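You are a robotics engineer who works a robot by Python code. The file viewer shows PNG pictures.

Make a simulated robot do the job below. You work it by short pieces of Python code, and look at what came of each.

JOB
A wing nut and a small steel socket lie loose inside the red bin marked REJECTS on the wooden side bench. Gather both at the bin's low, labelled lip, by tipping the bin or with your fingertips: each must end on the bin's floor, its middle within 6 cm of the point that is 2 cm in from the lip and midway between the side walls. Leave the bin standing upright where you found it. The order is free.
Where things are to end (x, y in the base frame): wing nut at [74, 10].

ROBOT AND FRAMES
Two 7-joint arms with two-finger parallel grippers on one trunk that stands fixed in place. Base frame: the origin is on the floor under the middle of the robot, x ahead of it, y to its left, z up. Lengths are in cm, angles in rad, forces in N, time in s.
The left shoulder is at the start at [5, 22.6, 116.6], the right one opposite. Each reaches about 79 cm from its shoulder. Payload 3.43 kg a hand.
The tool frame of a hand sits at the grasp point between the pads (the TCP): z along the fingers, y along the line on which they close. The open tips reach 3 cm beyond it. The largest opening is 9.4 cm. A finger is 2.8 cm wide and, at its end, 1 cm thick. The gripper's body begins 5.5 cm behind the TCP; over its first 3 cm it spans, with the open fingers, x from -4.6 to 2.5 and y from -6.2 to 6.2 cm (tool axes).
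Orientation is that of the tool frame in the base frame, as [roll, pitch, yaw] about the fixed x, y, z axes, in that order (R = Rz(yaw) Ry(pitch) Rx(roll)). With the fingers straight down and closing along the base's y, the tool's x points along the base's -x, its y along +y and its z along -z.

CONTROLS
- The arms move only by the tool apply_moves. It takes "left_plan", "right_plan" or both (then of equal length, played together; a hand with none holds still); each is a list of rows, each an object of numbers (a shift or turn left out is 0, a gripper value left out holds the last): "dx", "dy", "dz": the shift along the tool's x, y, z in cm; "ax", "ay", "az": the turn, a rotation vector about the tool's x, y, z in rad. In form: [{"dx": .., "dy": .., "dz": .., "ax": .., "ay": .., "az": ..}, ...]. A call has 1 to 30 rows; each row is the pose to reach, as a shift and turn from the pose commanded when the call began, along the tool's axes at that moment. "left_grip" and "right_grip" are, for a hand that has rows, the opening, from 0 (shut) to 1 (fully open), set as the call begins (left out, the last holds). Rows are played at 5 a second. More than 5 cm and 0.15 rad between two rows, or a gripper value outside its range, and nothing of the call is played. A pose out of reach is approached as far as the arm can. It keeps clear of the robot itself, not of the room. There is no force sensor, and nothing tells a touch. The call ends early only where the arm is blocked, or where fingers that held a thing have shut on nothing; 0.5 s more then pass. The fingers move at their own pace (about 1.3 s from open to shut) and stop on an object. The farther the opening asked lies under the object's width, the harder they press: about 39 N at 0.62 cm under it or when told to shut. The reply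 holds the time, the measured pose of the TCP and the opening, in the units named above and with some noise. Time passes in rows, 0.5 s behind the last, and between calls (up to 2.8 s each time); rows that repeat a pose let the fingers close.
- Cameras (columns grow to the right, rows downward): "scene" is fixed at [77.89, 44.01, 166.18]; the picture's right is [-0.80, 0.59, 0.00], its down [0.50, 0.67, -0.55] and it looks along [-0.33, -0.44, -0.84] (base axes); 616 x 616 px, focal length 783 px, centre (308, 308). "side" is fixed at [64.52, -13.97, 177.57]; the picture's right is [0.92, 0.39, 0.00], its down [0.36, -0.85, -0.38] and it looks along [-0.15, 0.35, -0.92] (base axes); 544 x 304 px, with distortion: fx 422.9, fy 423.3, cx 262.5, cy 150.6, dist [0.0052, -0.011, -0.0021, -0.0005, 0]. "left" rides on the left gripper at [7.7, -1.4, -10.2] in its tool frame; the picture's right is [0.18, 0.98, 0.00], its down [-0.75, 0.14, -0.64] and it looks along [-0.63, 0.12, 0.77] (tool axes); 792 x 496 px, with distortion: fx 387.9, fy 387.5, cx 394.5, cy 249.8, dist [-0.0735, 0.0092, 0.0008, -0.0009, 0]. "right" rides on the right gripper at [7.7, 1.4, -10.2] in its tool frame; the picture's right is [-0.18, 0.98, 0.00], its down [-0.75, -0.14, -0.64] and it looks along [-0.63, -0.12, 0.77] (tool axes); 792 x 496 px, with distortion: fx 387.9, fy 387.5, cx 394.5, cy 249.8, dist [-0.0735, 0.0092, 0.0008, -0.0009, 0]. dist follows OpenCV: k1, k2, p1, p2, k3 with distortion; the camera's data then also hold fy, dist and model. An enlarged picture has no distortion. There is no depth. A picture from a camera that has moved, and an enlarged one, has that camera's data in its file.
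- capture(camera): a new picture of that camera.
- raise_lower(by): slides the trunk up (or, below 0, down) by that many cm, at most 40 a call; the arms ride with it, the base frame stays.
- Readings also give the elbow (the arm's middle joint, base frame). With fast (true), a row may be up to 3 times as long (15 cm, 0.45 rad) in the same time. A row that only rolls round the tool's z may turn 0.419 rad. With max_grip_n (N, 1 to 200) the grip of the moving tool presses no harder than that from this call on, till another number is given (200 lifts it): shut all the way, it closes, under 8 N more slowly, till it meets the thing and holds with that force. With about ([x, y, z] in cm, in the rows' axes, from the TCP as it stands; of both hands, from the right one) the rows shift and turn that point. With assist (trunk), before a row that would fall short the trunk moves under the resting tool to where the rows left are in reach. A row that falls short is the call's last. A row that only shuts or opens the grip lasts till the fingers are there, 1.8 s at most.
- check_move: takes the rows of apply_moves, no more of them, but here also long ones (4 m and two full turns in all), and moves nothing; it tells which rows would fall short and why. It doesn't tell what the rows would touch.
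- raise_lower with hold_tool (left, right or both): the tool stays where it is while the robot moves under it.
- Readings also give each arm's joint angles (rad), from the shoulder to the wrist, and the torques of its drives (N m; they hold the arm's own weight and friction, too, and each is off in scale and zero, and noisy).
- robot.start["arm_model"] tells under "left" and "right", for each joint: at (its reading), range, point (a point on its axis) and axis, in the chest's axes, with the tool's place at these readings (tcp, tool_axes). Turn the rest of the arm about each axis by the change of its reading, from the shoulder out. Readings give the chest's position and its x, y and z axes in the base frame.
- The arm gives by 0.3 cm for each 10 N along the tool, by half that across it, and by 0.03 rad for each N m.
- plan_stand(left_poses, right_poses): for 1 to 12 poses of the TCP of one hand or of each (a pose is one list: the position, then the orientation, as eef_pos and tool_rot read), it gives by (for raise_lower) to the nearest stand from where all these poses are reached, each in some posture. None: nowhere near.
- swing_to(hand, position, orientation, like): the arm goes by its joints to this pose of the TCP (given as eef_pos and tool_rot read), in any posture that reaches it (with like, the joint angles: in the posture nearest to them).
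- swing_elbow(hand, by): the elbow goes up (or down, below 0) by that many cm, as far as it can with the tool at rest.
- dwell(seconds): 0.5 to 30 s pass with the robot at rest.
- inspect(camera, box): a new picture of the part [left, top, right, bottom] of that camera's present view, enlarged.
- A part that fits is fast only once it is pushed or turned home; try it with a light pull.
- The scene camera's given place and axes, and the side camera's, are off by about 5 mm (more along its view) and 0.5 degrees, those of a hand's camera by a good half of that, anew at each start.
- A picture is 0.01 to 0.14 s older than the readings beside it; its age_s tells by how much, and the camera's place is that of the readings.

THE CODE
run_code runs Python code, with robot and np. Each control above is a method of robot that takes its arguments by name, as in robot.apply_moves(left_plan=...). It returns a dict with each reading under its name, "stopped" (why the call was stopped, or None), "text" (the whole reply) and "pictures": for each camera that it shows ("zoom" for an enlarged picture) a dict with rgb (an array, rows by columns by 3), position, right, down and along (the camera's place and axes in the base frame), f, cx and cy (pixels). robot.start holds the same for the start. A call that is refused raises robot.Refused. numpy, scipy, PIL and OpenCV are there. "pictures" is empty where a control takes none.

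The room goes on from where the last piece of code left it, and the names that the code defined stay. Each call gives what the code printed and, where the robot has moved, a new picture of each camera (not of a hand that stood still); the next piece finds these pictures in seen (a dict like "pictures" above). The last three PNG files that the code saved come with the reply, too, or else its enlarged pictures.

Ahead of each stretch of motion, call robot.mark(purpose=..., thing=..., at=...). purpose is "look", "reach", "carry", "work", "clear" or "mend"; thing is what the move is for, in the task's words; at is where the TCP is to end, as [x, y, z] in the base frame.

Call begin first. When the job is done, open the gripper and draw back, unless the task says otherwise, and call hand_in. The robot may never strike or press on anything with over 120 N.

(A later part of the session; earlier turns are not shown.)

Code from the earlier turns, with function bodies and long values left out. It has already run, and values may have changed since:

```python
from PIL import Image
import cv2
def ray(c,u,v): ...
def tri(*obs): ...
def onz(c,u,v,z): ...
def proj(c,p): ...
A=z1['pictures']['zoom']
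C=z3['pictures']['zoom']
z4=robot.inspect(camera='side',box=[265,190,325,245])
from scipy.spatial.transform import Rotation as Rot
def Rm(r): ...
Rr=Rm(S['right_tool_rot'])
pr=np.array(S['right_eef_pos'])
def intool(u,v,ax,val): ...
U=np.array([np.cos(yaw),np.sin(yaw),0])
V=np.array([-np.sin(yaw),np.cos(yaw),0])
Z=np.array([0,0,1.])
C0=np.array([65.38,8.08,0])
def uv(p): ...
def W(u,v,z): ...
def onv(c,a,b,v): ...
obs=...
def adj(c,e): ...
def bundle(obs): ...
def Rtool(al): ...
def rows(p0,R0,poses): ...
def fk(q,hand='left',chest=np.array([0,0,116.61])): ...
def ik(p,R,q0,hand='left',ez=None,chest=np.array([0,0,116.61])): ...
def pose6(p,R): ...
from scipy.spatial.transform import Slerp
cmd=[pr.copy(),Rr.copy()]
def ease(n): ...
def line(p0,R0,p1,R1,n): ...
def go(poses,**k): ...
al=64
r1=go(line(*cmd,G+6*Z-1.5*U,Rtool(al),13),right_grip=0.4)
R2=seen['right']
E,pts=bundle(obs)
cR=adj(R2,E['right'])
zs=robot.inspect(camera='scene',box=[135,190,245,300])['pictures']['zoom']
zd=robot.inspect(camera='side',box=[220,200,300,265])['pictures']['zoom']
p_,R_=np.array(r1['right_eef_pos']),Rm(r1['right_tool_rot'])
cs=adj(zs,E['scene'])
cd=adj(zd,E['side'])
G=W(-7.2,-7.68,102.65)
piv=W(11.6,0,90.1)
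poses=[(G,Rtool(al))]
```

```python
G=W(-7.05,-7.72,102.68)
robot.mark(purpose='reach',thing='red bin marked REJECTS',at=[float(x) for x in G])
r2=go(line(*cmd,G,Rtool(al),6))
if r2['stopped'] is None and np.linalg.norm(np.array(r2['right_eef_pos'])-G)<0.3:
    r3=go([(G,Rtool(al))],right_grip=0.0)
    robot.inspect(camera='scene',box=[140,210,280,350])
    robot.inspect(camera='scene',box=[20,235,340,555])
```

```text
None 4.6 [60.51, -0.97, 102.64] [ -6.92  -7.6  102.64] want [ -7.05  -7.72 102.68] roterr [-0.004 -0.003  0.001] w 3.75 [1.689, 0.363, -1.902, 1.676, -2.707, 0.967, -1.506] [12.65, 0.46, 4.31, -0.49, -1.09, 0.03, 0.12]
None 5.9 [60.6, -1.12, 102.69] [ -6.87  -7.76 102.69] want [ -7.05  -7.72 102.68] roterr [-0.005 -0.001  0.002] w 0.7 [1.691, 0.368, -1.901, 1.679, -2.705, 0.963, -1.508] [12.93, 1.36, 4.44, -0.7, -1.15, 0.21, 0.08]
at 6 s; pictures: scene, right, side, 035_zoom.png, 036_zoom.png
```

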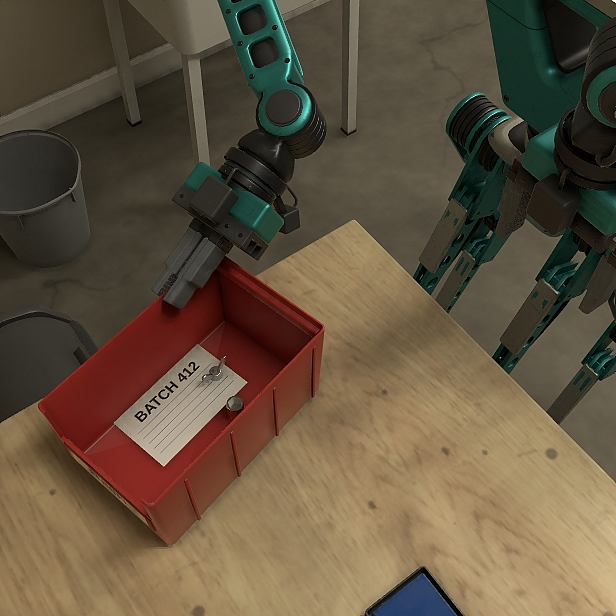

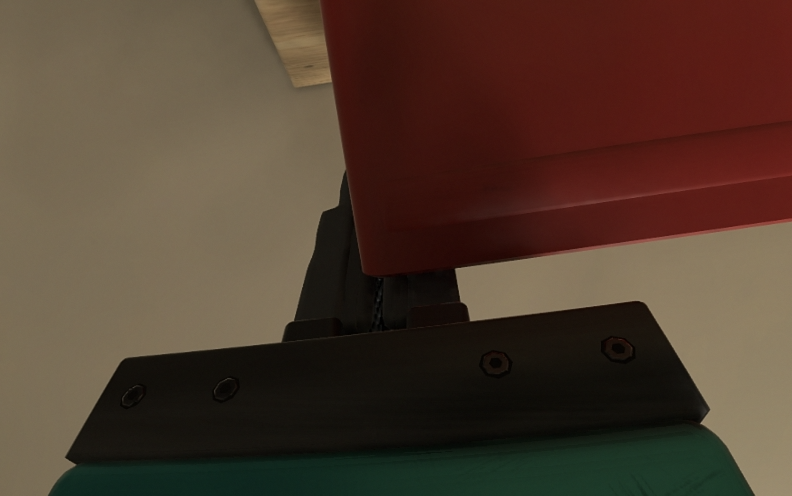

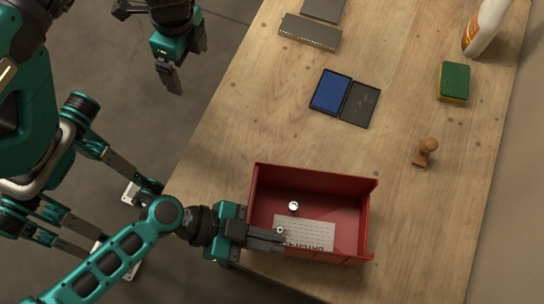

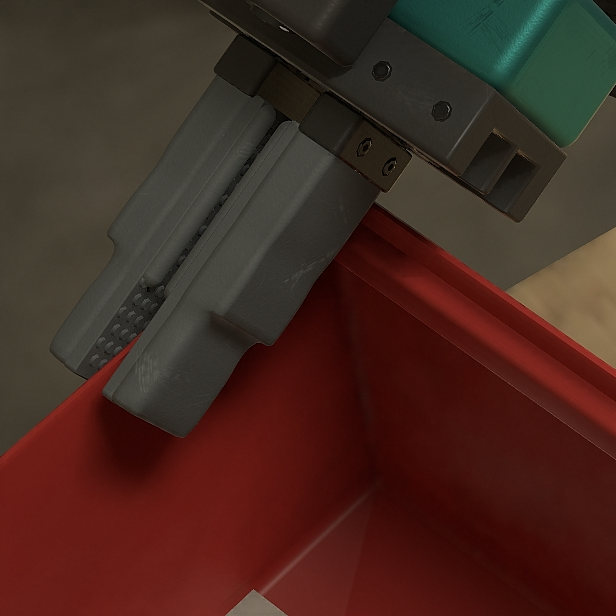

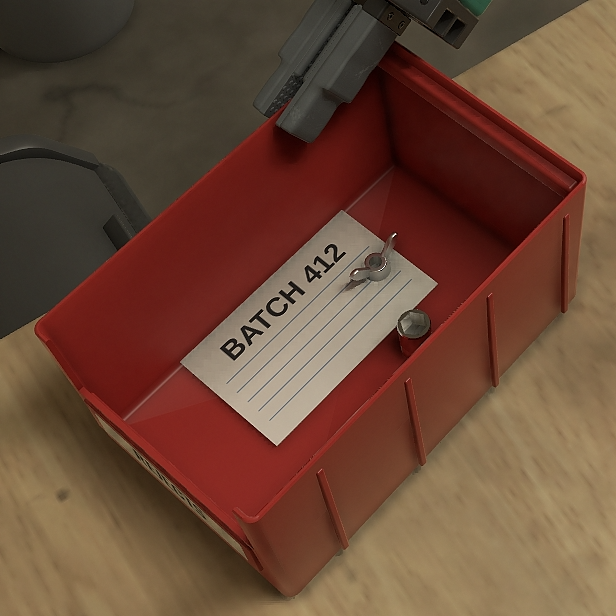

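```python
piv=W(11.6,0,90.1)
def tip(ph,back=0.):
    Q=Rot.from_rotvec(V*np.radians(ph)).as_matrix();return (piv+Q@(G-piv)-back*U,Q@Rtool(al))
robot.mark(purpose='work',thing='red bin marked REJECTS',at=[float(x) for x in tip(27)[0]])
r4=go([tip(27*s) for s in ease(22)])
a=robot.inspect(camera='scene',box=[0,230,340,570])
b=robot.inspect(camera='side',box=[250,150,420,290])
```

```text
stopped in row 11 (right hand): the held thing left the tool; the commanded pose is now the measured one 8.3 [63.72, -0.22, 106.67] [ -3.63  -7.65 106.67] want [  0.69  -7.72 109.78] roterr [ 0.001 -0.249  0.001] w 0.0 [1.815, 0.264, -1.864, 1.41, -2.138, 0.897, -1.922] [12.99, 0.6, 4.42, -1.32, -0.73, -0.55, 0.09]
at 8 s; pictures: scene, right, side, 039_zoom.png, 040_zoom.png
```

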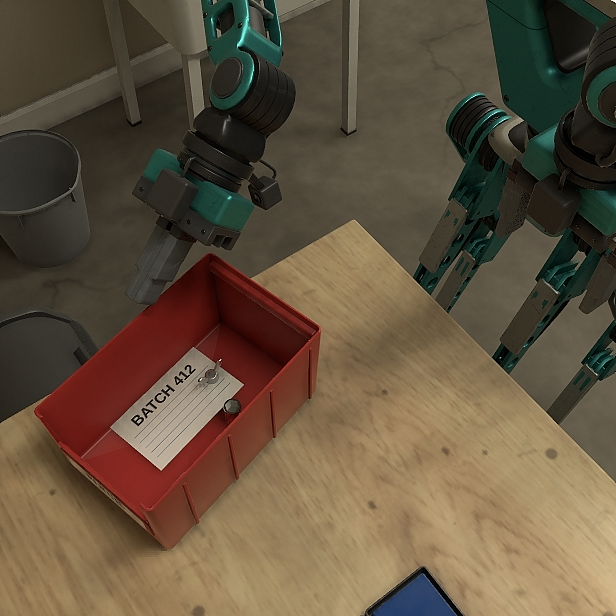

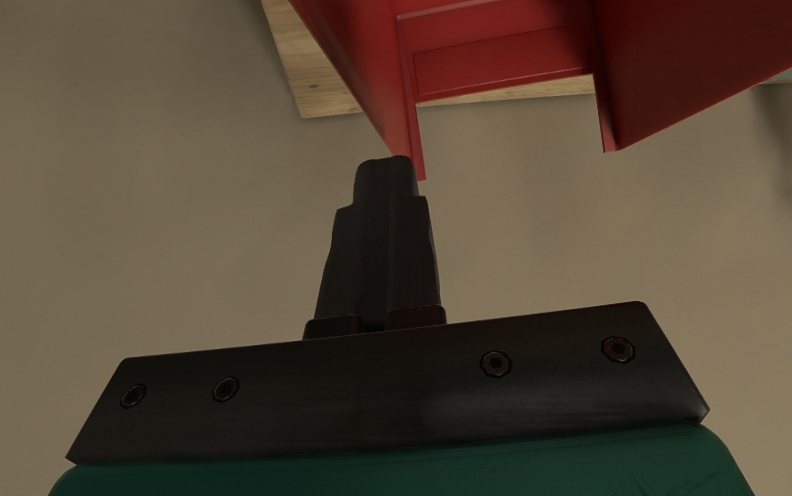

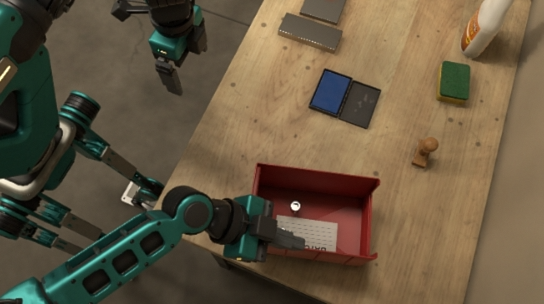

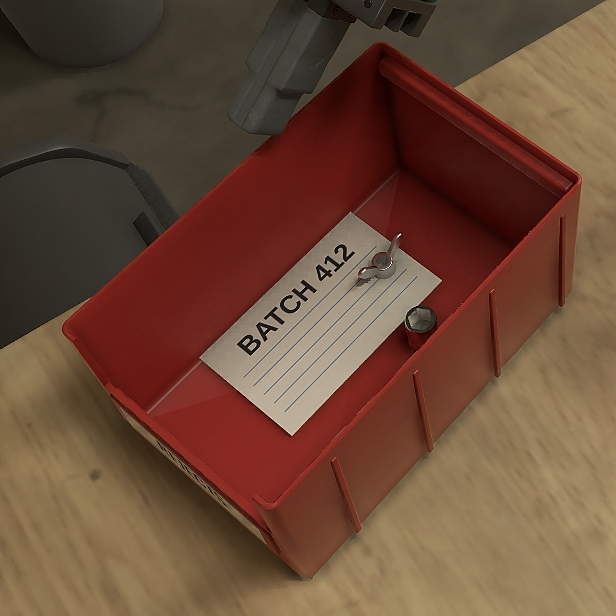

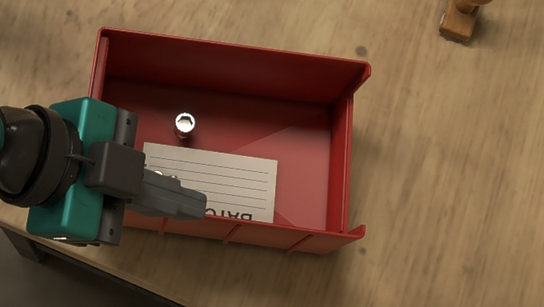

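```python
cmd=[np.array(r4['right_eef_pos']),Rm(r4['right_tool_rot'])]
print(r3['pictures'].keys(), r4['text'])
def handcam(r):
    p,R=np.array(r['right_eef_pos']),Rm(r['right_tool_rot']);p1,R1=np.array(r1['right_eef_pos']),Rm(r1['right_tool_rot'])
    c=dict(cR);Q=R@R1.T;c['position']=p+Q@(cR['position']-p1)
    for k in ('right','down','along'):c[k]=Q@cR[k]
    return c
def onu(c,a,b,u):
    o,d=ray(c,a,b);t=(u-(o-C0)@U)/(d@U);return uv(o+t*d)
c3=handcam(r3)
print('outer face at grasp',onu(c3,362,268,-11.1),onu(c3,320,0,-11.1),'rim',onu(c3,385,276,-11.6),onu(c3,790,221,-11.6))
print('gap',onu(c3,380,300,-10.5))
y1=robot.inspect(camera='side',box=[262,235,352,285])['pictures']['zoom']
y2=robot.inspect(camera='scene',box=[240,315,343,418])['pictures']['zoom']
y3=robot.inspect(camera='right',box=[260,0,460,200])['pictures']['zoom']
```

```text
dict_keys([]) time_s: 8.3
left_eef_pos: [34.65, 22.07, 111.92]
left_tool_rot: [3.141, 0.0, -3.141]
left_width: 9.39
left_joint angles: [-0.504, 2.269, 0.834, 2.114, 2.185, -1.426, 0.949]
left_joint torques: [7.5, 3.84, 5.58, -2.65, 0.1, -0.06, 0.0]
left_elbow: [16.3, 45.12, 134.02]
right_eef_pos: [63.72, -0.22, 106.67]
right_tool_rot: [-3.141, 0.895, -2.897]
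right_width: 0.0
right_joint angles: [1.815, 0.264, -1.864, 1.41, -2.138, 0.897, -1.922]
right_joint torques: [12.99, 0.6, 4.42, -1.32, -0.73, -0.55, 0.09]
right_elbow: [34.12, -28.86, 123.14]
right joints allow a turn about the tool's z of: [5.585, -1.396]
trunk travel left (down, up): [-19.3, 7.3]
chest position: [0.0, -0.01, 116.6]
chest axes: [[1.0, 0.0, 0.0001], [0.0, 1.0, -0.0001], [-0.0001, 0.0001, 1.0]]
stopped in row 11 (right hand): the held thing left the tool; the commanded pose is now the measured one
outer face at grasp [-11.1   -8.25 102.59] [-11.1   -8.04  97.18] rim [-11.6   -7.7  102.69] [-11.6    0.4  102.77]
gap [-10.5  -8.1 103.6]
at 8 s; pictures: 042_zoom.png, 043_zoom.png, 044_zoom.png
```

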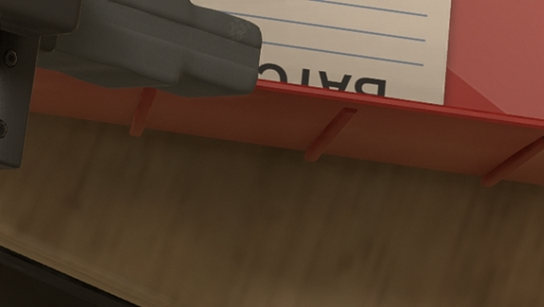

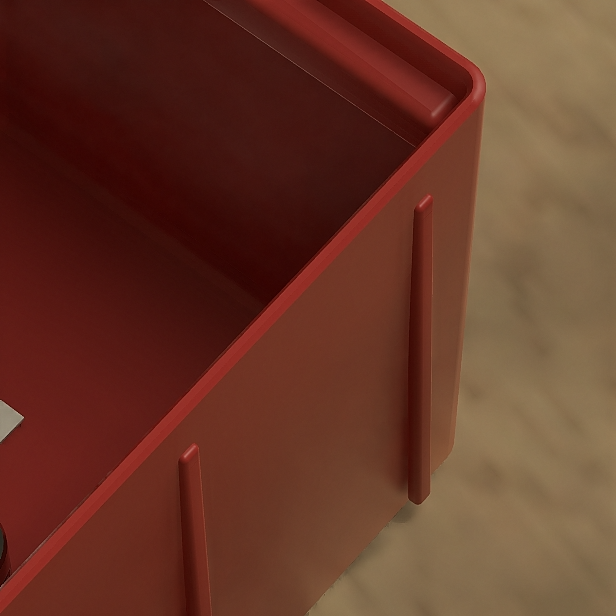

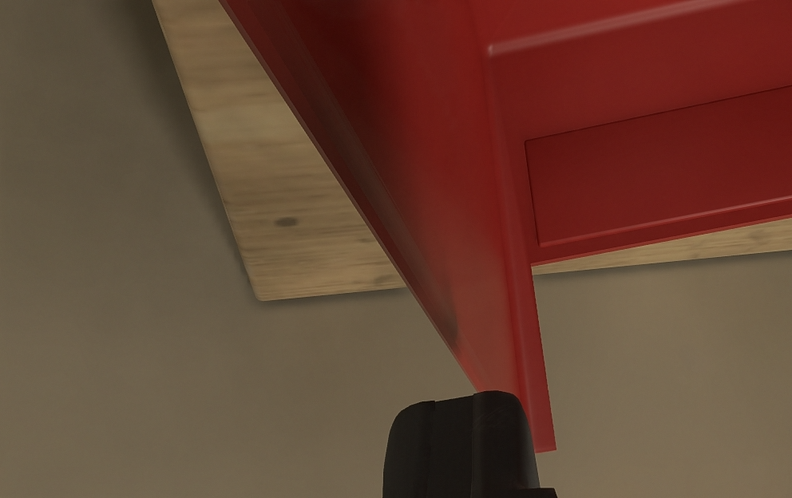

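```python
y4=robot.inspect(camera='scene',box=[165,337,265,437])['pictures']['zoom']
y5=robot.inspect(camera='side',box=[267,191,327,246])['pictures']['zoom']
Image.fromarray(np.hstack([C['rgb'],y4['rgb']])).save('cmp1.png')
Image.fromarray(np.vstack([z4['pictures']['zoom']['rgb'],y5['rgb']])).save('cmp2.png')
import os
print(sorted(os.listdir('.')))
```

```text
['.link', '.mark', '.new', '.shown', 'cmp1.png', 'cmp2.png', 'now.json', 'pics', 'printed.txt', 'scene_ov.png', 'side_ov.png']
at 8 s; pictures: cmp1.png, cmp2.png
```

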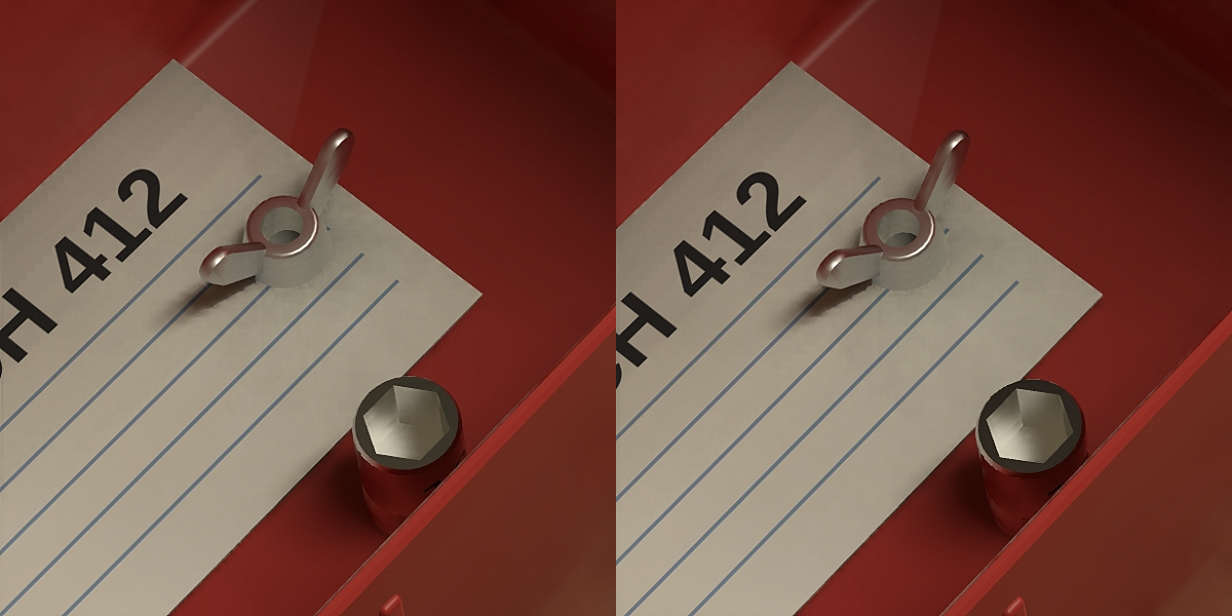

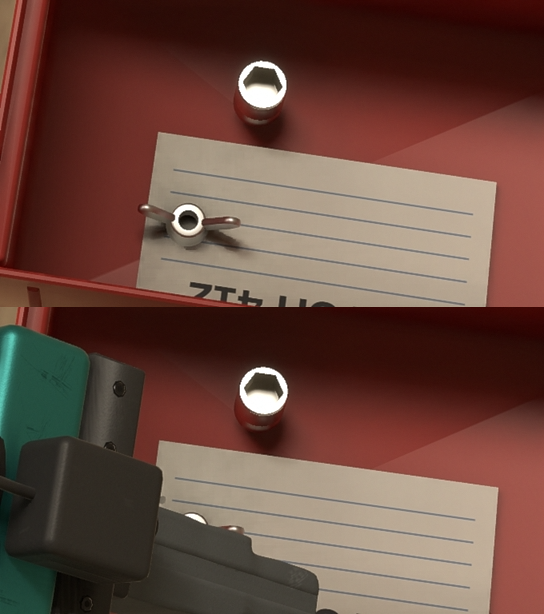

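```python
A2=robot.inspect(camera='scene',box=[20,235,340,555])['pictures']['zoom']
ca=adj(A,E['scene'])
def track(im0,im1,p,h=14,s=22):
    x,y=p;t=im0[y-h:y+h+1,x-h:x+h+1];x0,y0=max(x-h-s,0),max(y-h-s,0)
    m=cv2.matchTemplate(im1[y0:y+h+s+1,x0:x+h+s+1],t,cv2.TM_CCOEFF_NORMED);_,mx,_,l=cv2.minMaxLoc(m)
    return (x0+l[0]+h,y0+l[1]+h),round(mx,2)
def binshift(A2):
    for p in [(374,33),(587,178),(39,332),(255,523)]:
        q,m=track(A['rgb'],A2['rgb'],p);print(p,q,m,uv(onz(ca,*p,102.63)),(uv(onz(ca,*q,102.63))-uv(onz(ca,*p,102.63))).round(2))
binshift(A2)
cy=adj(y1,E['side'])
print(uv(onz(cy,300,91,102.63)),uv(onz(cy,540,123,102.63)),onv(cy,349,110,-8.2))
```

```text
(374, 33) (363, 36) 0.85 [-11.27  -7.52 102.63] [ 0.52 -0.31  0.  ]
(587, 178) (578, 181) 0.98 [-11.32   7.05 102.63] [ 0.43 -0.24  0.  ]
(39, 332) (30, 340) 0.89 [ 11.67  -7.56 102.63] [0.54 0.   0.  ]
(255, 523) (248, 530) 0.96 [ 11.73   6.95 102.63] [ 0.41 -0.01  0.  ]
[  0.97  -7.85 102.63] [  7.91  -7.72 102.63] [  2.42  -8.2  102.76]
at 8 s; pictures: 047_zoom.png
```

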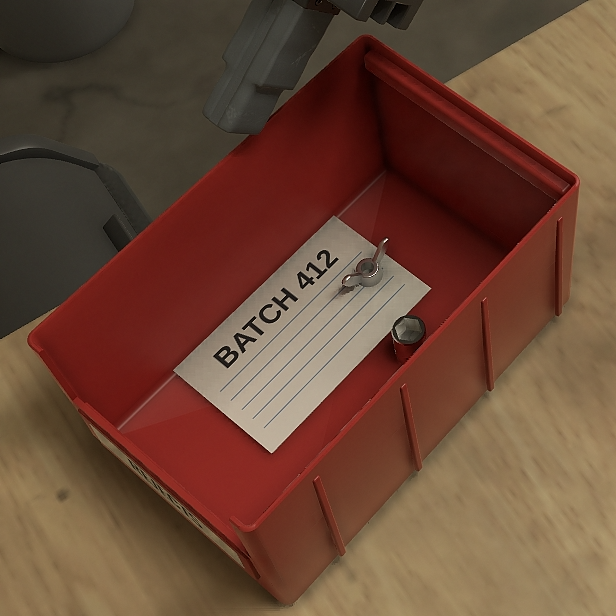

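```python
al=52
Rz=Rot.from_euler('z',0.6,degrees=True).as_matrix()
G2=W(-5.0,-8.0,101.65);RG2=Rz@Rtool(al)
robot.mark(purpose='mend',thing='red bin marked REJECTS',at=[float(x) for x in G2])
r5=go([(cmd[0],cmd[1])]*2+line(*cmd,G2,RG2,7),right_grip=0.3)
if r5['stopped'] is None and np.linalg.norm(np.array(r5['right_eef_pos'])-G2)<0.3:
    r6=go([(G2,RG2)],right_grip=0.0)
    robot.inspect(camera='scene',box=[125,230,245,350])
    robot.inspect(camera='side',box=[255,225,325,270])
    robot.inspect(camera='right',box=[280,230,480,380])
```

```text
None 10.8 [62.53, -0.93, 101.72] [ -4.95  -8.05 101.72] want [ -5.    -8.   101.65] roterr [ 0.003 -0.002  0.001] w 2.79 [1.733, 0.298, -1.906, 1.489, -2.313, 0.871, -1.789] [13.33, 1.19, 4.39, -0.72, -0.95, -0.37, 0.12]
None 11.6 [62.49, -0.89, 101.74] [ -4.98  -8.   101.74] want [ -5.    -8.   101.65] roterr [-0.003 -0.002  0.006] w 0.73 [1.731, 0.302, -1.904, 1.491, -2.313, 0.864, -1.787] [13.04, 1.36, 4.24, -1.0, -1.18, 0.03, 0.0]
at 12 s; pictures: scene, right, side, 050_zoom.png, 051_zoom.png, 052_zoom.png
```

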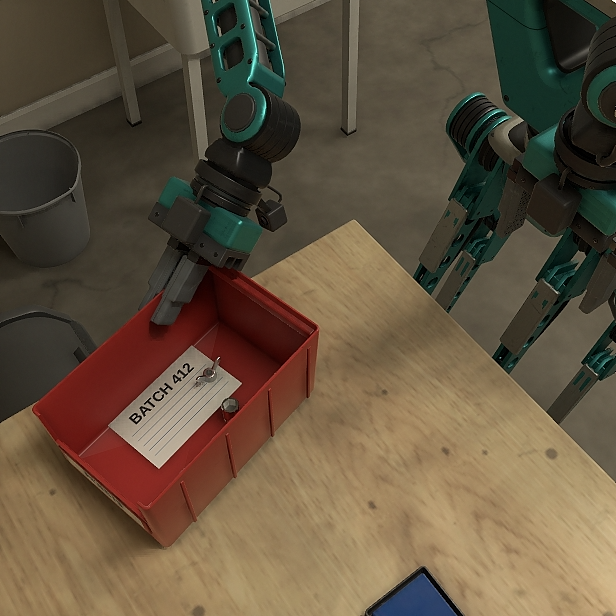

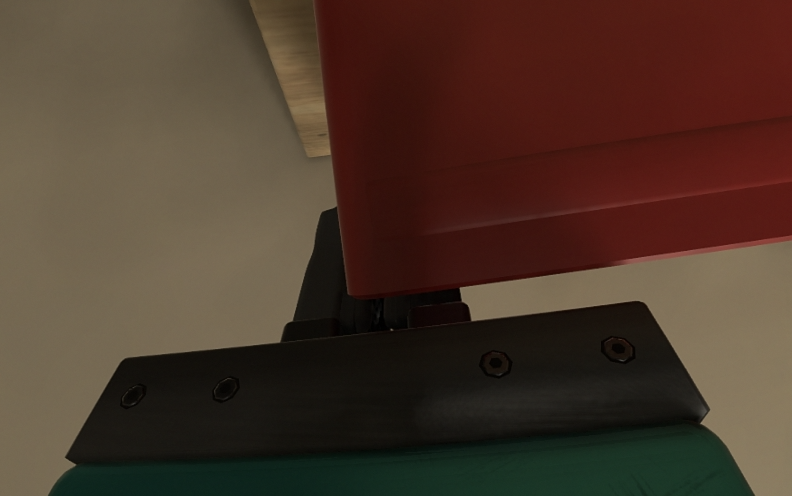

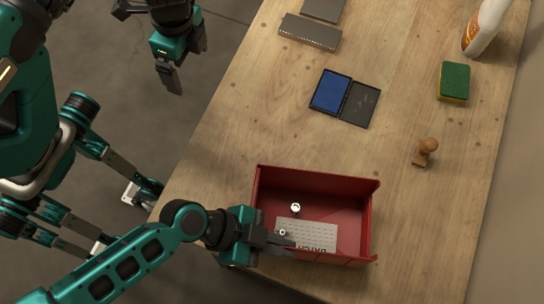

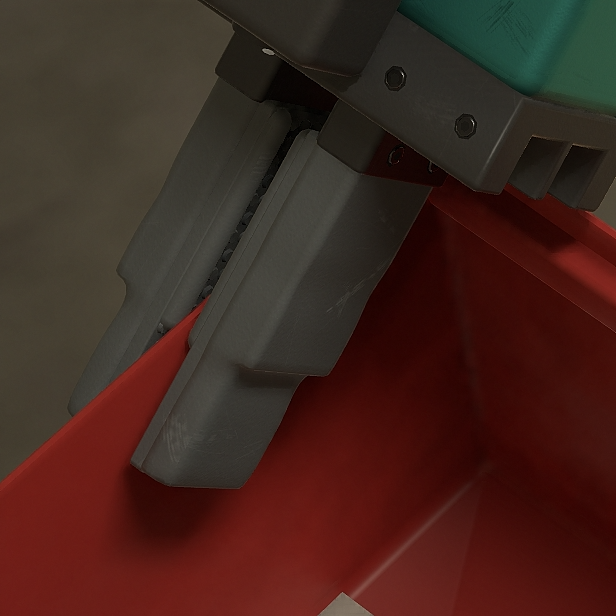

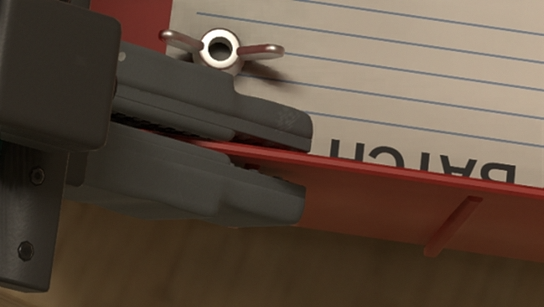

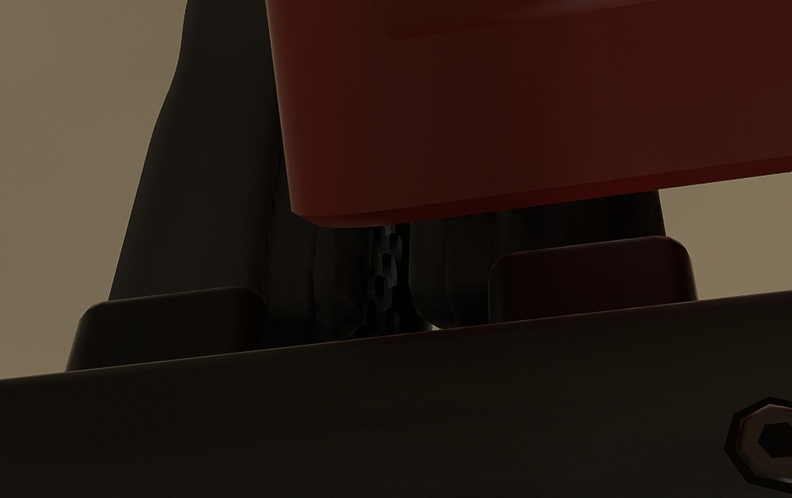

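```python
ref_hand=seen['right']['rgb'].copy()
U2=Rz@U;V2=Rz@V
piv2=W(12.1,0,90.1)
def tip2(ph,back=0.,lift=None):
    if lift is None: lift=0.1*min(1,ph/8)
    Q=Rot.from_rotvec(V2*np.radians(ph)).as_matrix();return (piv2+Q@(G2-piv2)-back*U2+lift*Z,Q@RG2)
robot.mark(purpose='work',thing='red bin marked REJECTS',at=[float(x) for x in tip2(8)[0]])
r7=go([tip2(8*s) for s in ease(7)])
Image.fromarray(np.vstack([ref_hand[100:380],robot.capture(camera='right')['pictures']['right']['rgb'][100:380]])).save('cmp1.png')
Image.fromarray(robot.inspect(camera='scene',box=[0,230,340,570])['pictures']['zoom']['rgb']).save('cmp2.png')
```

```text
None 13.3 [64.17, -0.39, 103.77] [ -3.23  -7.92 103.77] want [ -3.23  -7.98 104.03] roterr [-0.004 -0.011  0.   ] w 0.72 [1.775, 0.229, -1.862, 1.304, -1.981, 0.894, -2.08] [15.24, 1.17, 4.29, -1.52, -0.69, -0.08, 0.03]
at 13 s; pictures: scene, right, side, cmp1.png, cmp2.png
```

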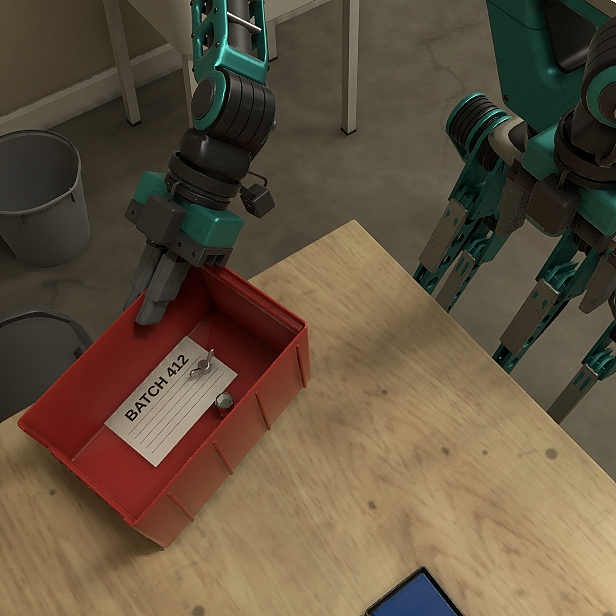

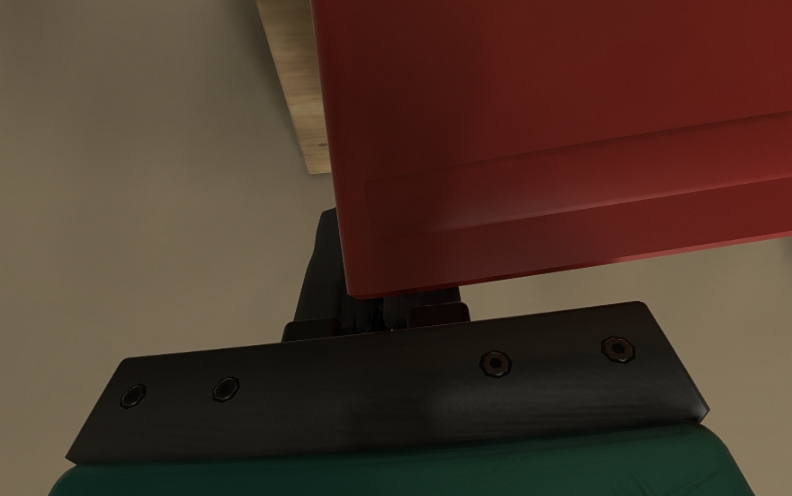

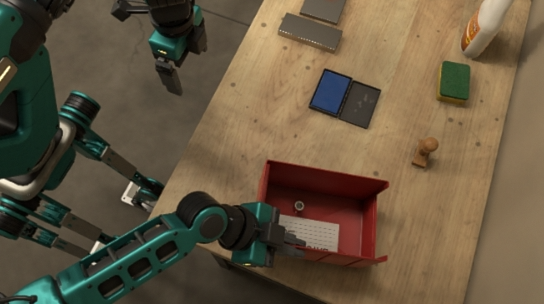

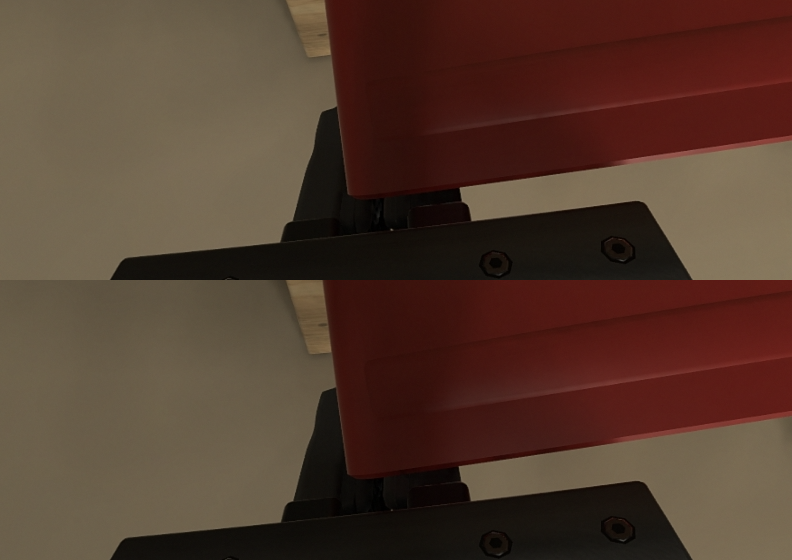

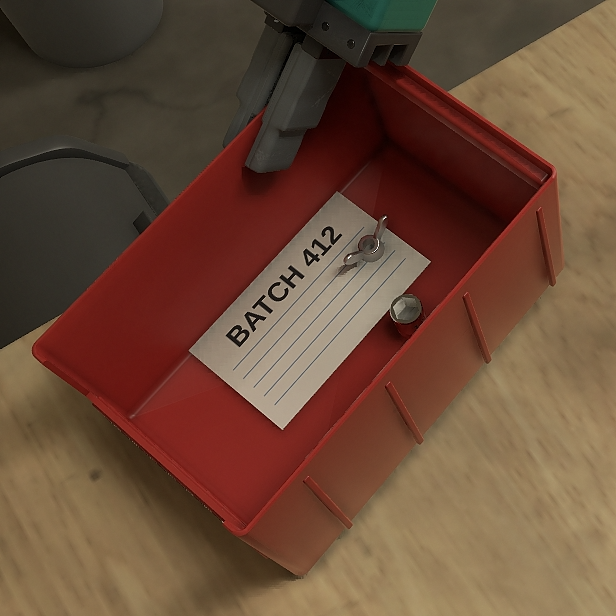

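```python
def backf(ph):
    if ph<=16: return 0.
    if ph<=24: return 0.6*(ph-16)**2/16
    return 2.4+0.63*(ph-24)
poses=[tip2(p,backf(p)) for p in 8+19*ease(18)]
chk=robot.check_move(right_plan=rows(*cmd,poses))['text'];print(chk)
if 'fall short' not in chk or 'no row' in chk.lower():
    robot.mark(purpose='work',thing='red bin marked REJECTS',at=[float(x) for x in poses[-1][0]])
    r8=go(poses)
    robot.inspect(camera='scene',box=[0,230,340,570])
    robot.inspect(camera='side',box=[250,150,420,290])
```

```text
every row is in reach
None 17.3 [65.28, -0.25, 108.25] [ -2.12  -8.06 108.25] want [ -2.17  -7.97 108.29] roterr [-0.001 -0.006  0.   ] w 0.68 [1.792, 0.007, -1.709, 0.768, -1.536, 1.251, -2.615] [15.57, 1.58, 2.54, -0.61, -0.37, -0.39, 0.06]
at 17 s; pictures: scene, right, side, 060_zoom.png, 061_zoom.png
```

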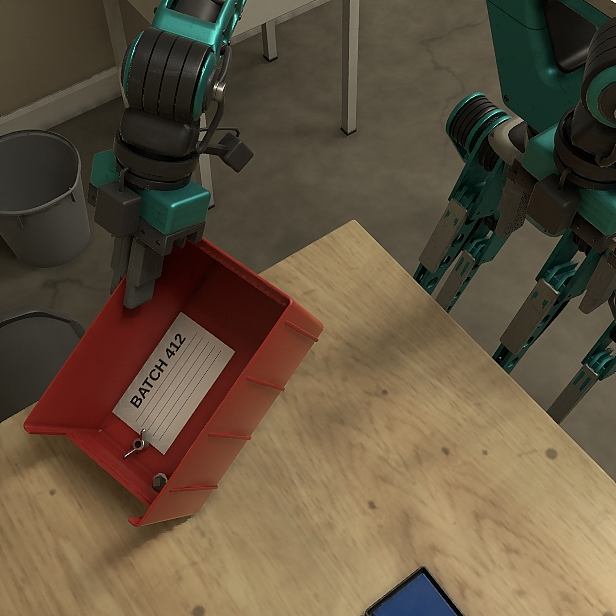

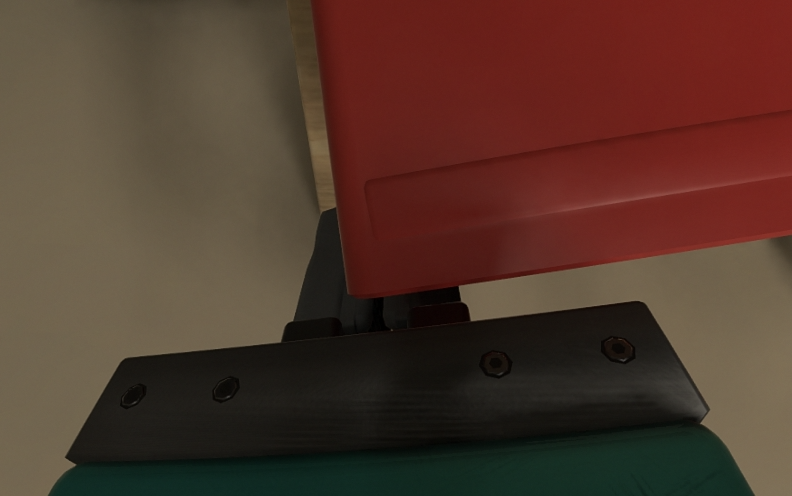

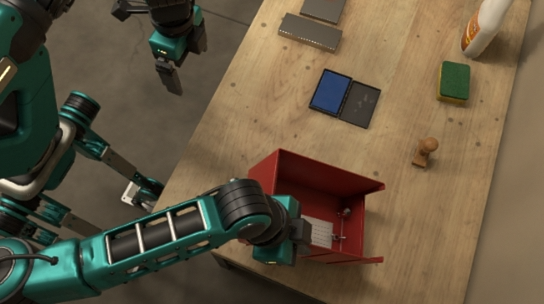

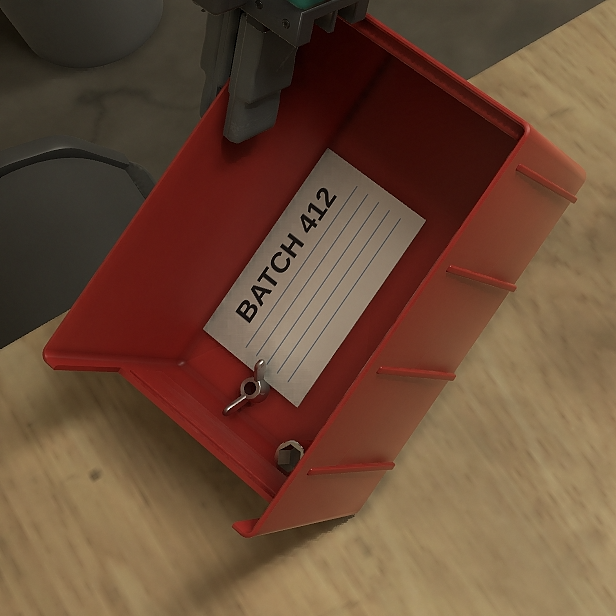

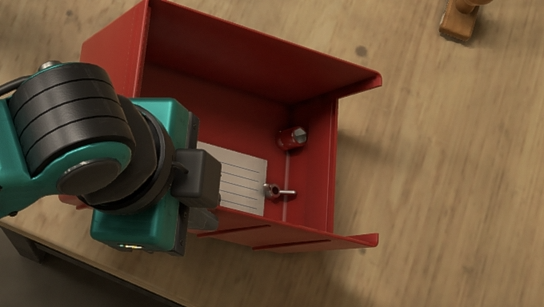

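```python
def down(ph):
    p,R=tip2(ph,backf(ph));s=np.clip((27-ph)/20,0,1)
    return p+s*(-0.5*U+0.38*V),Rot.from_euler('z',-0.6*s,degrees=True).as_matrix()@R
poses=[down(p) for p in 27*(1-ease(22))]
robot.mark(purpose='carry',thing='red bin marked REJECTS',at=[float(x) for x in poses[-1][0]])
r9=go(poses)
A3=robot.inspect(camera='scene',box=[20,235,340,555])['pictures']['zoom']
B3=robot.inspect(camera='side',box=[230,140,390,280])['pictures']['zoom']
binshift(A3)
```

```text
None 21.7 [61.79, -0.62, 101.76] [ -5.59  -7.57 101.76] want [ -5.5   -7.62 101.65] roterr [-0.006  0.002  0.   ] w 0.76 [1.763, 0.288, -1.937, 1.51, -2.3, 0.873, -1.747] [12.19, 0.85, 3.71, -0.99, -0.45, -0.13, -0.12]
(374, 33) (396, 55) 0.54 [-11.27  -7.52 102.63] [0.34 1.92 0.  ]
(587, 178) (585, 177) 0.98 [-11.32   7.05 102.63] [ 0.02 -0.12  0.  ]
(39, 332) (37, 333) 0.84 [ 11.67  -7.56 102.63] [ 0.1  -0.03  0.  ]
(255, 523) (252, 523) 0.52 [ 11.73   6.95 102.63] [ 0.08 -0.09  0.  ]
at 22 s; pictures: scene, right, side, 064_zoom.png, 065_zoom.png
```

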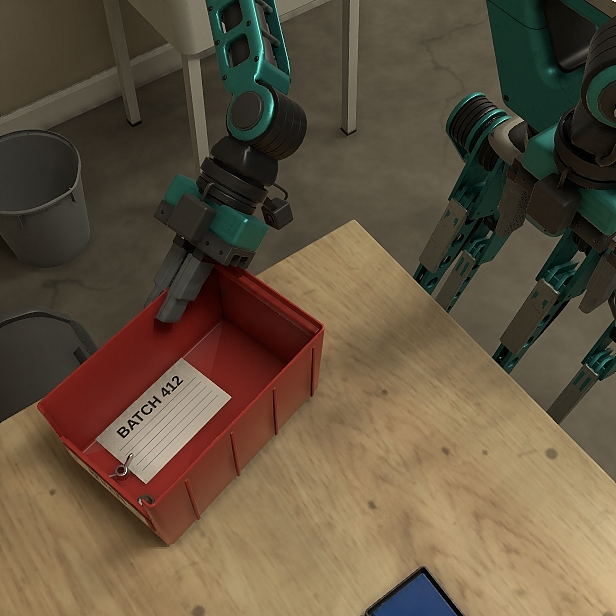

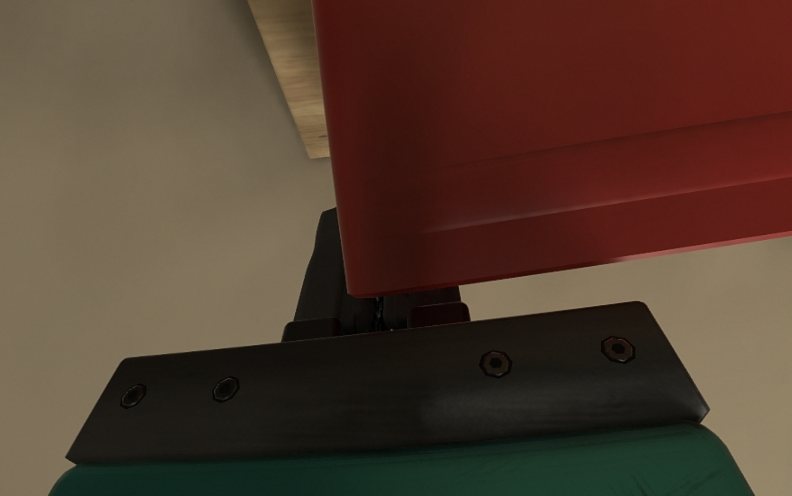

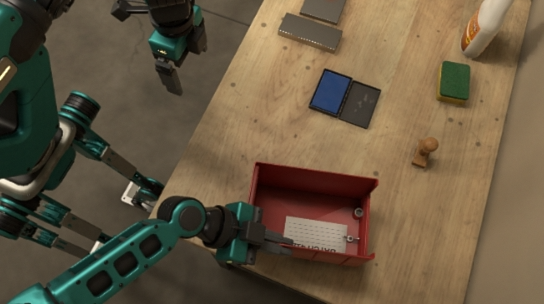

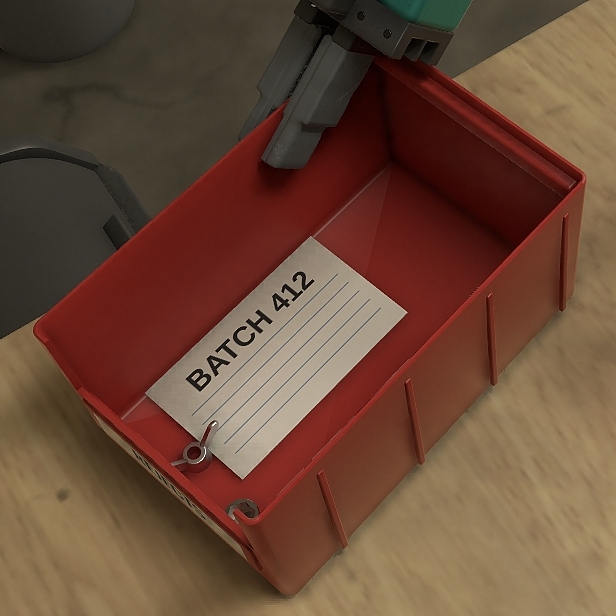

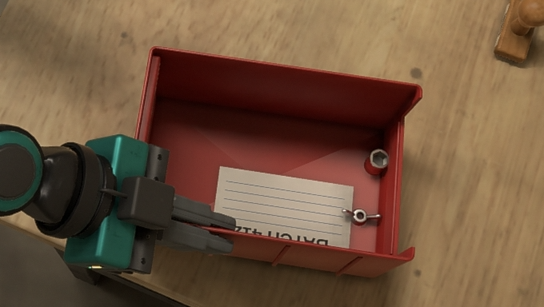

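```python
cb=adj(B3,E['side'])
nut=tri((ca,194,453),(cb,360,215));sock=tri((ca,244,514),(cb,379,158));c1=tri((ca,407,313),(cb,218,166));c2=tri((ca,244,479),(cb,353,186))
T=W(9.3,-0.27,90.6)
print('target',T.round(1))
for n,p in (('nut',nut),('sock',sock)):print(n,p,uv(p[0]),np.linalg.norm((p[0]-T)[:2]).round(2),np.linalg.norm(p[0][:2]-[74,10]).round(2))
print('card shift',c1[0]-pts['c1'],c2[0]-pts['c2'])
robot.inspect(camera='scene',box=[90,430,180,520]);robot.inspect(camera='side',box=[325,200,385,250])
```

```text
target [74.5 10.1 90.6]
nut (array([75.2 ,  8.01, 91.65]), [0.04, 0.04]) [ 9.51 -2.45 91.65] 2.19 2.32
sock (array([74.89, 13.23, 93.54]), [0.02, 0.02]) [10.48  2.69 93.54] 3.18 3.35
card shift [ 2.36533721  0.42705102 -0.01870716] [2.39997832 0.46653055 0.07430891]
at 22 s; pictures: 067_zoom.png, 068_zoom.png
```

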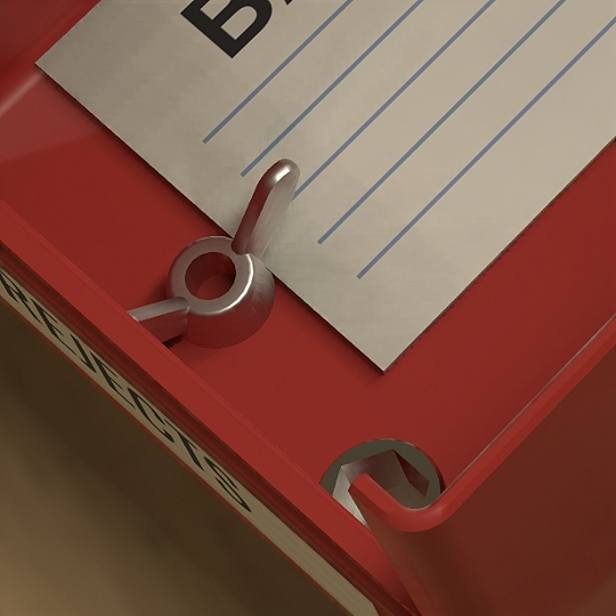

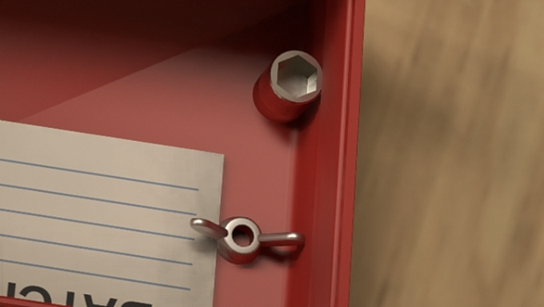

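```python
end=cmd[0]+13*Z-8*U
robot.mark(purpose='clear',thing='red bin marked REJECTS',at=[float(x) for x in end])
r10=go([(cmd[0],cmd[1])],right_grip=0.4)
if r10['right_width']>2.5:
    r11=go(line(*cmd,end,cmd[1],9),right_grip=1.0)
A4=robot.inspect(camera='scene',box=[20,235,340,555])['pictures']['zoom']
B4=robot.inspect(camera='side',box=[230,140,390,280])['pictures']['zoom']
binshift(A4)
for p in [(360,215),(379,158)]: print(p,track(B3['rgb'],B4['rgb'],p))
```

```text
None 22.9 [61.91, -0.69, 101.52] [ -5.5   -7.67 101.52] want [ -5.5   -7.62 101.65] roterr [-0.004  0.004  0.002] w 3.72 [1.759, 0.288, -1.937, 1.511, -2.306, 0.873, -1.742] [13.82, 0.38, 4.14, -1.21, -0.81, -0.16, 0.08]
None 25.2 [54.16, -2.64, 114.63] [-13.49  -7.68 114.63] want [-13.5   -7.62 114.65] roterr [-0.004  0.002 -0.   ] w 9.36 [2.044, 0.454, -1.803, 1.838, -2.046, 1.098, -1.803] [10.48, 0.51, 4.07, -2.03, -1.02, -0.34, 0.11]
(374, 33) (374, 32) 0.9 [-11.27  -7.52 102.63] [-0.06 -0.05  0.  ]
(587, 178) (586, 177) 0.97 [-11.32   7.05 102.63] [-0.01 -0.08  0.  ]
(39, 332) (39, 332) 0.9 [ 11.67  -7.56 102.63] [0. 0. 0.]
(255, 523) (254, 522) 0.51 [ 11.73   6.95 102.63] [-0.01 -0.06  0.  ]
(360, 215) ((359, 213), 0.93)
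(379, 158) ((378, 157), 0.97)
at 25 s; pictures: scene, right, side, 071_zoom.png, 072_zoom.png
```

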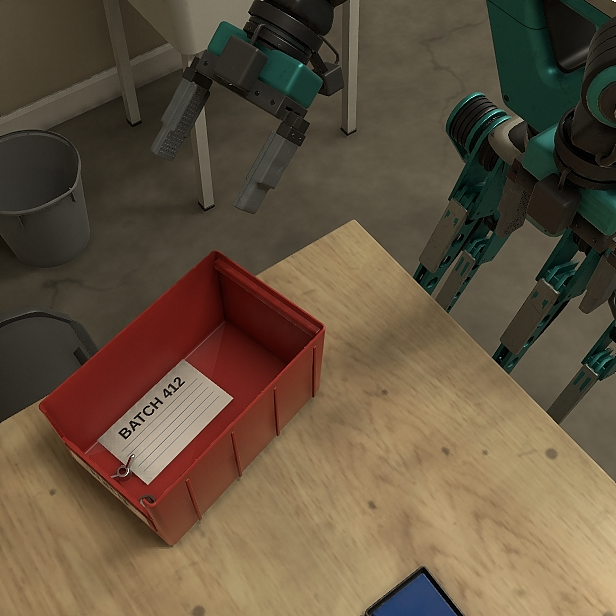

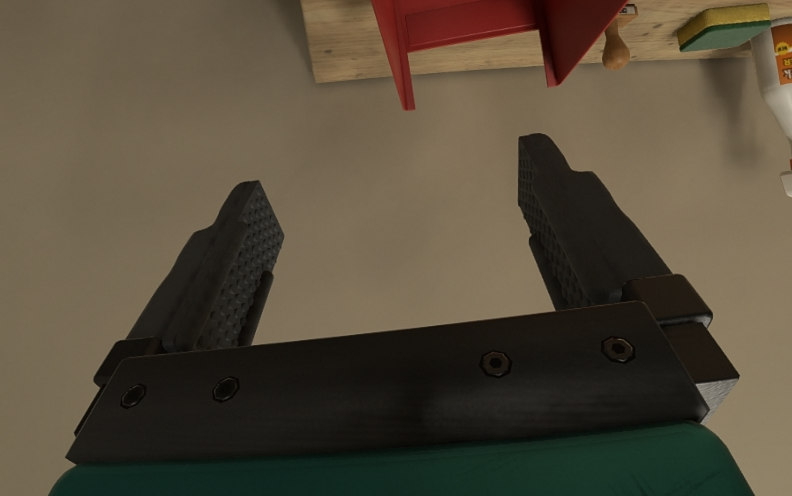

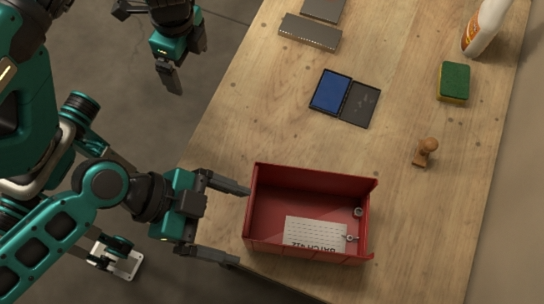

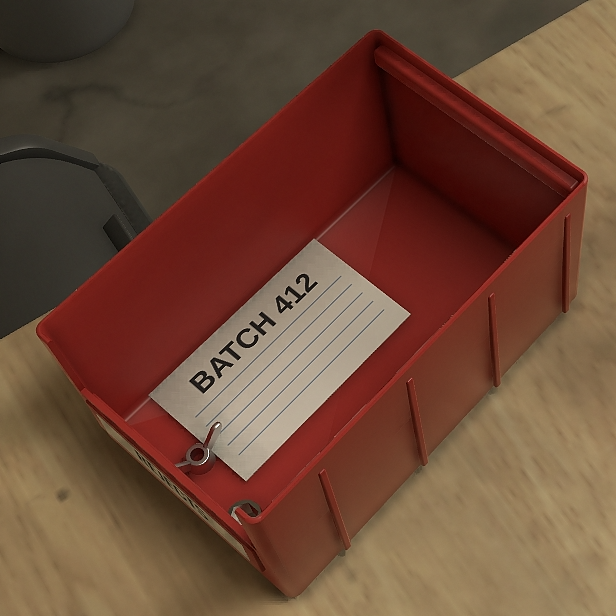

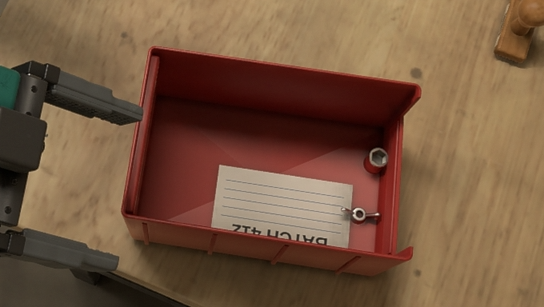

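Request:
hand_in()

```text
Handed in.
```

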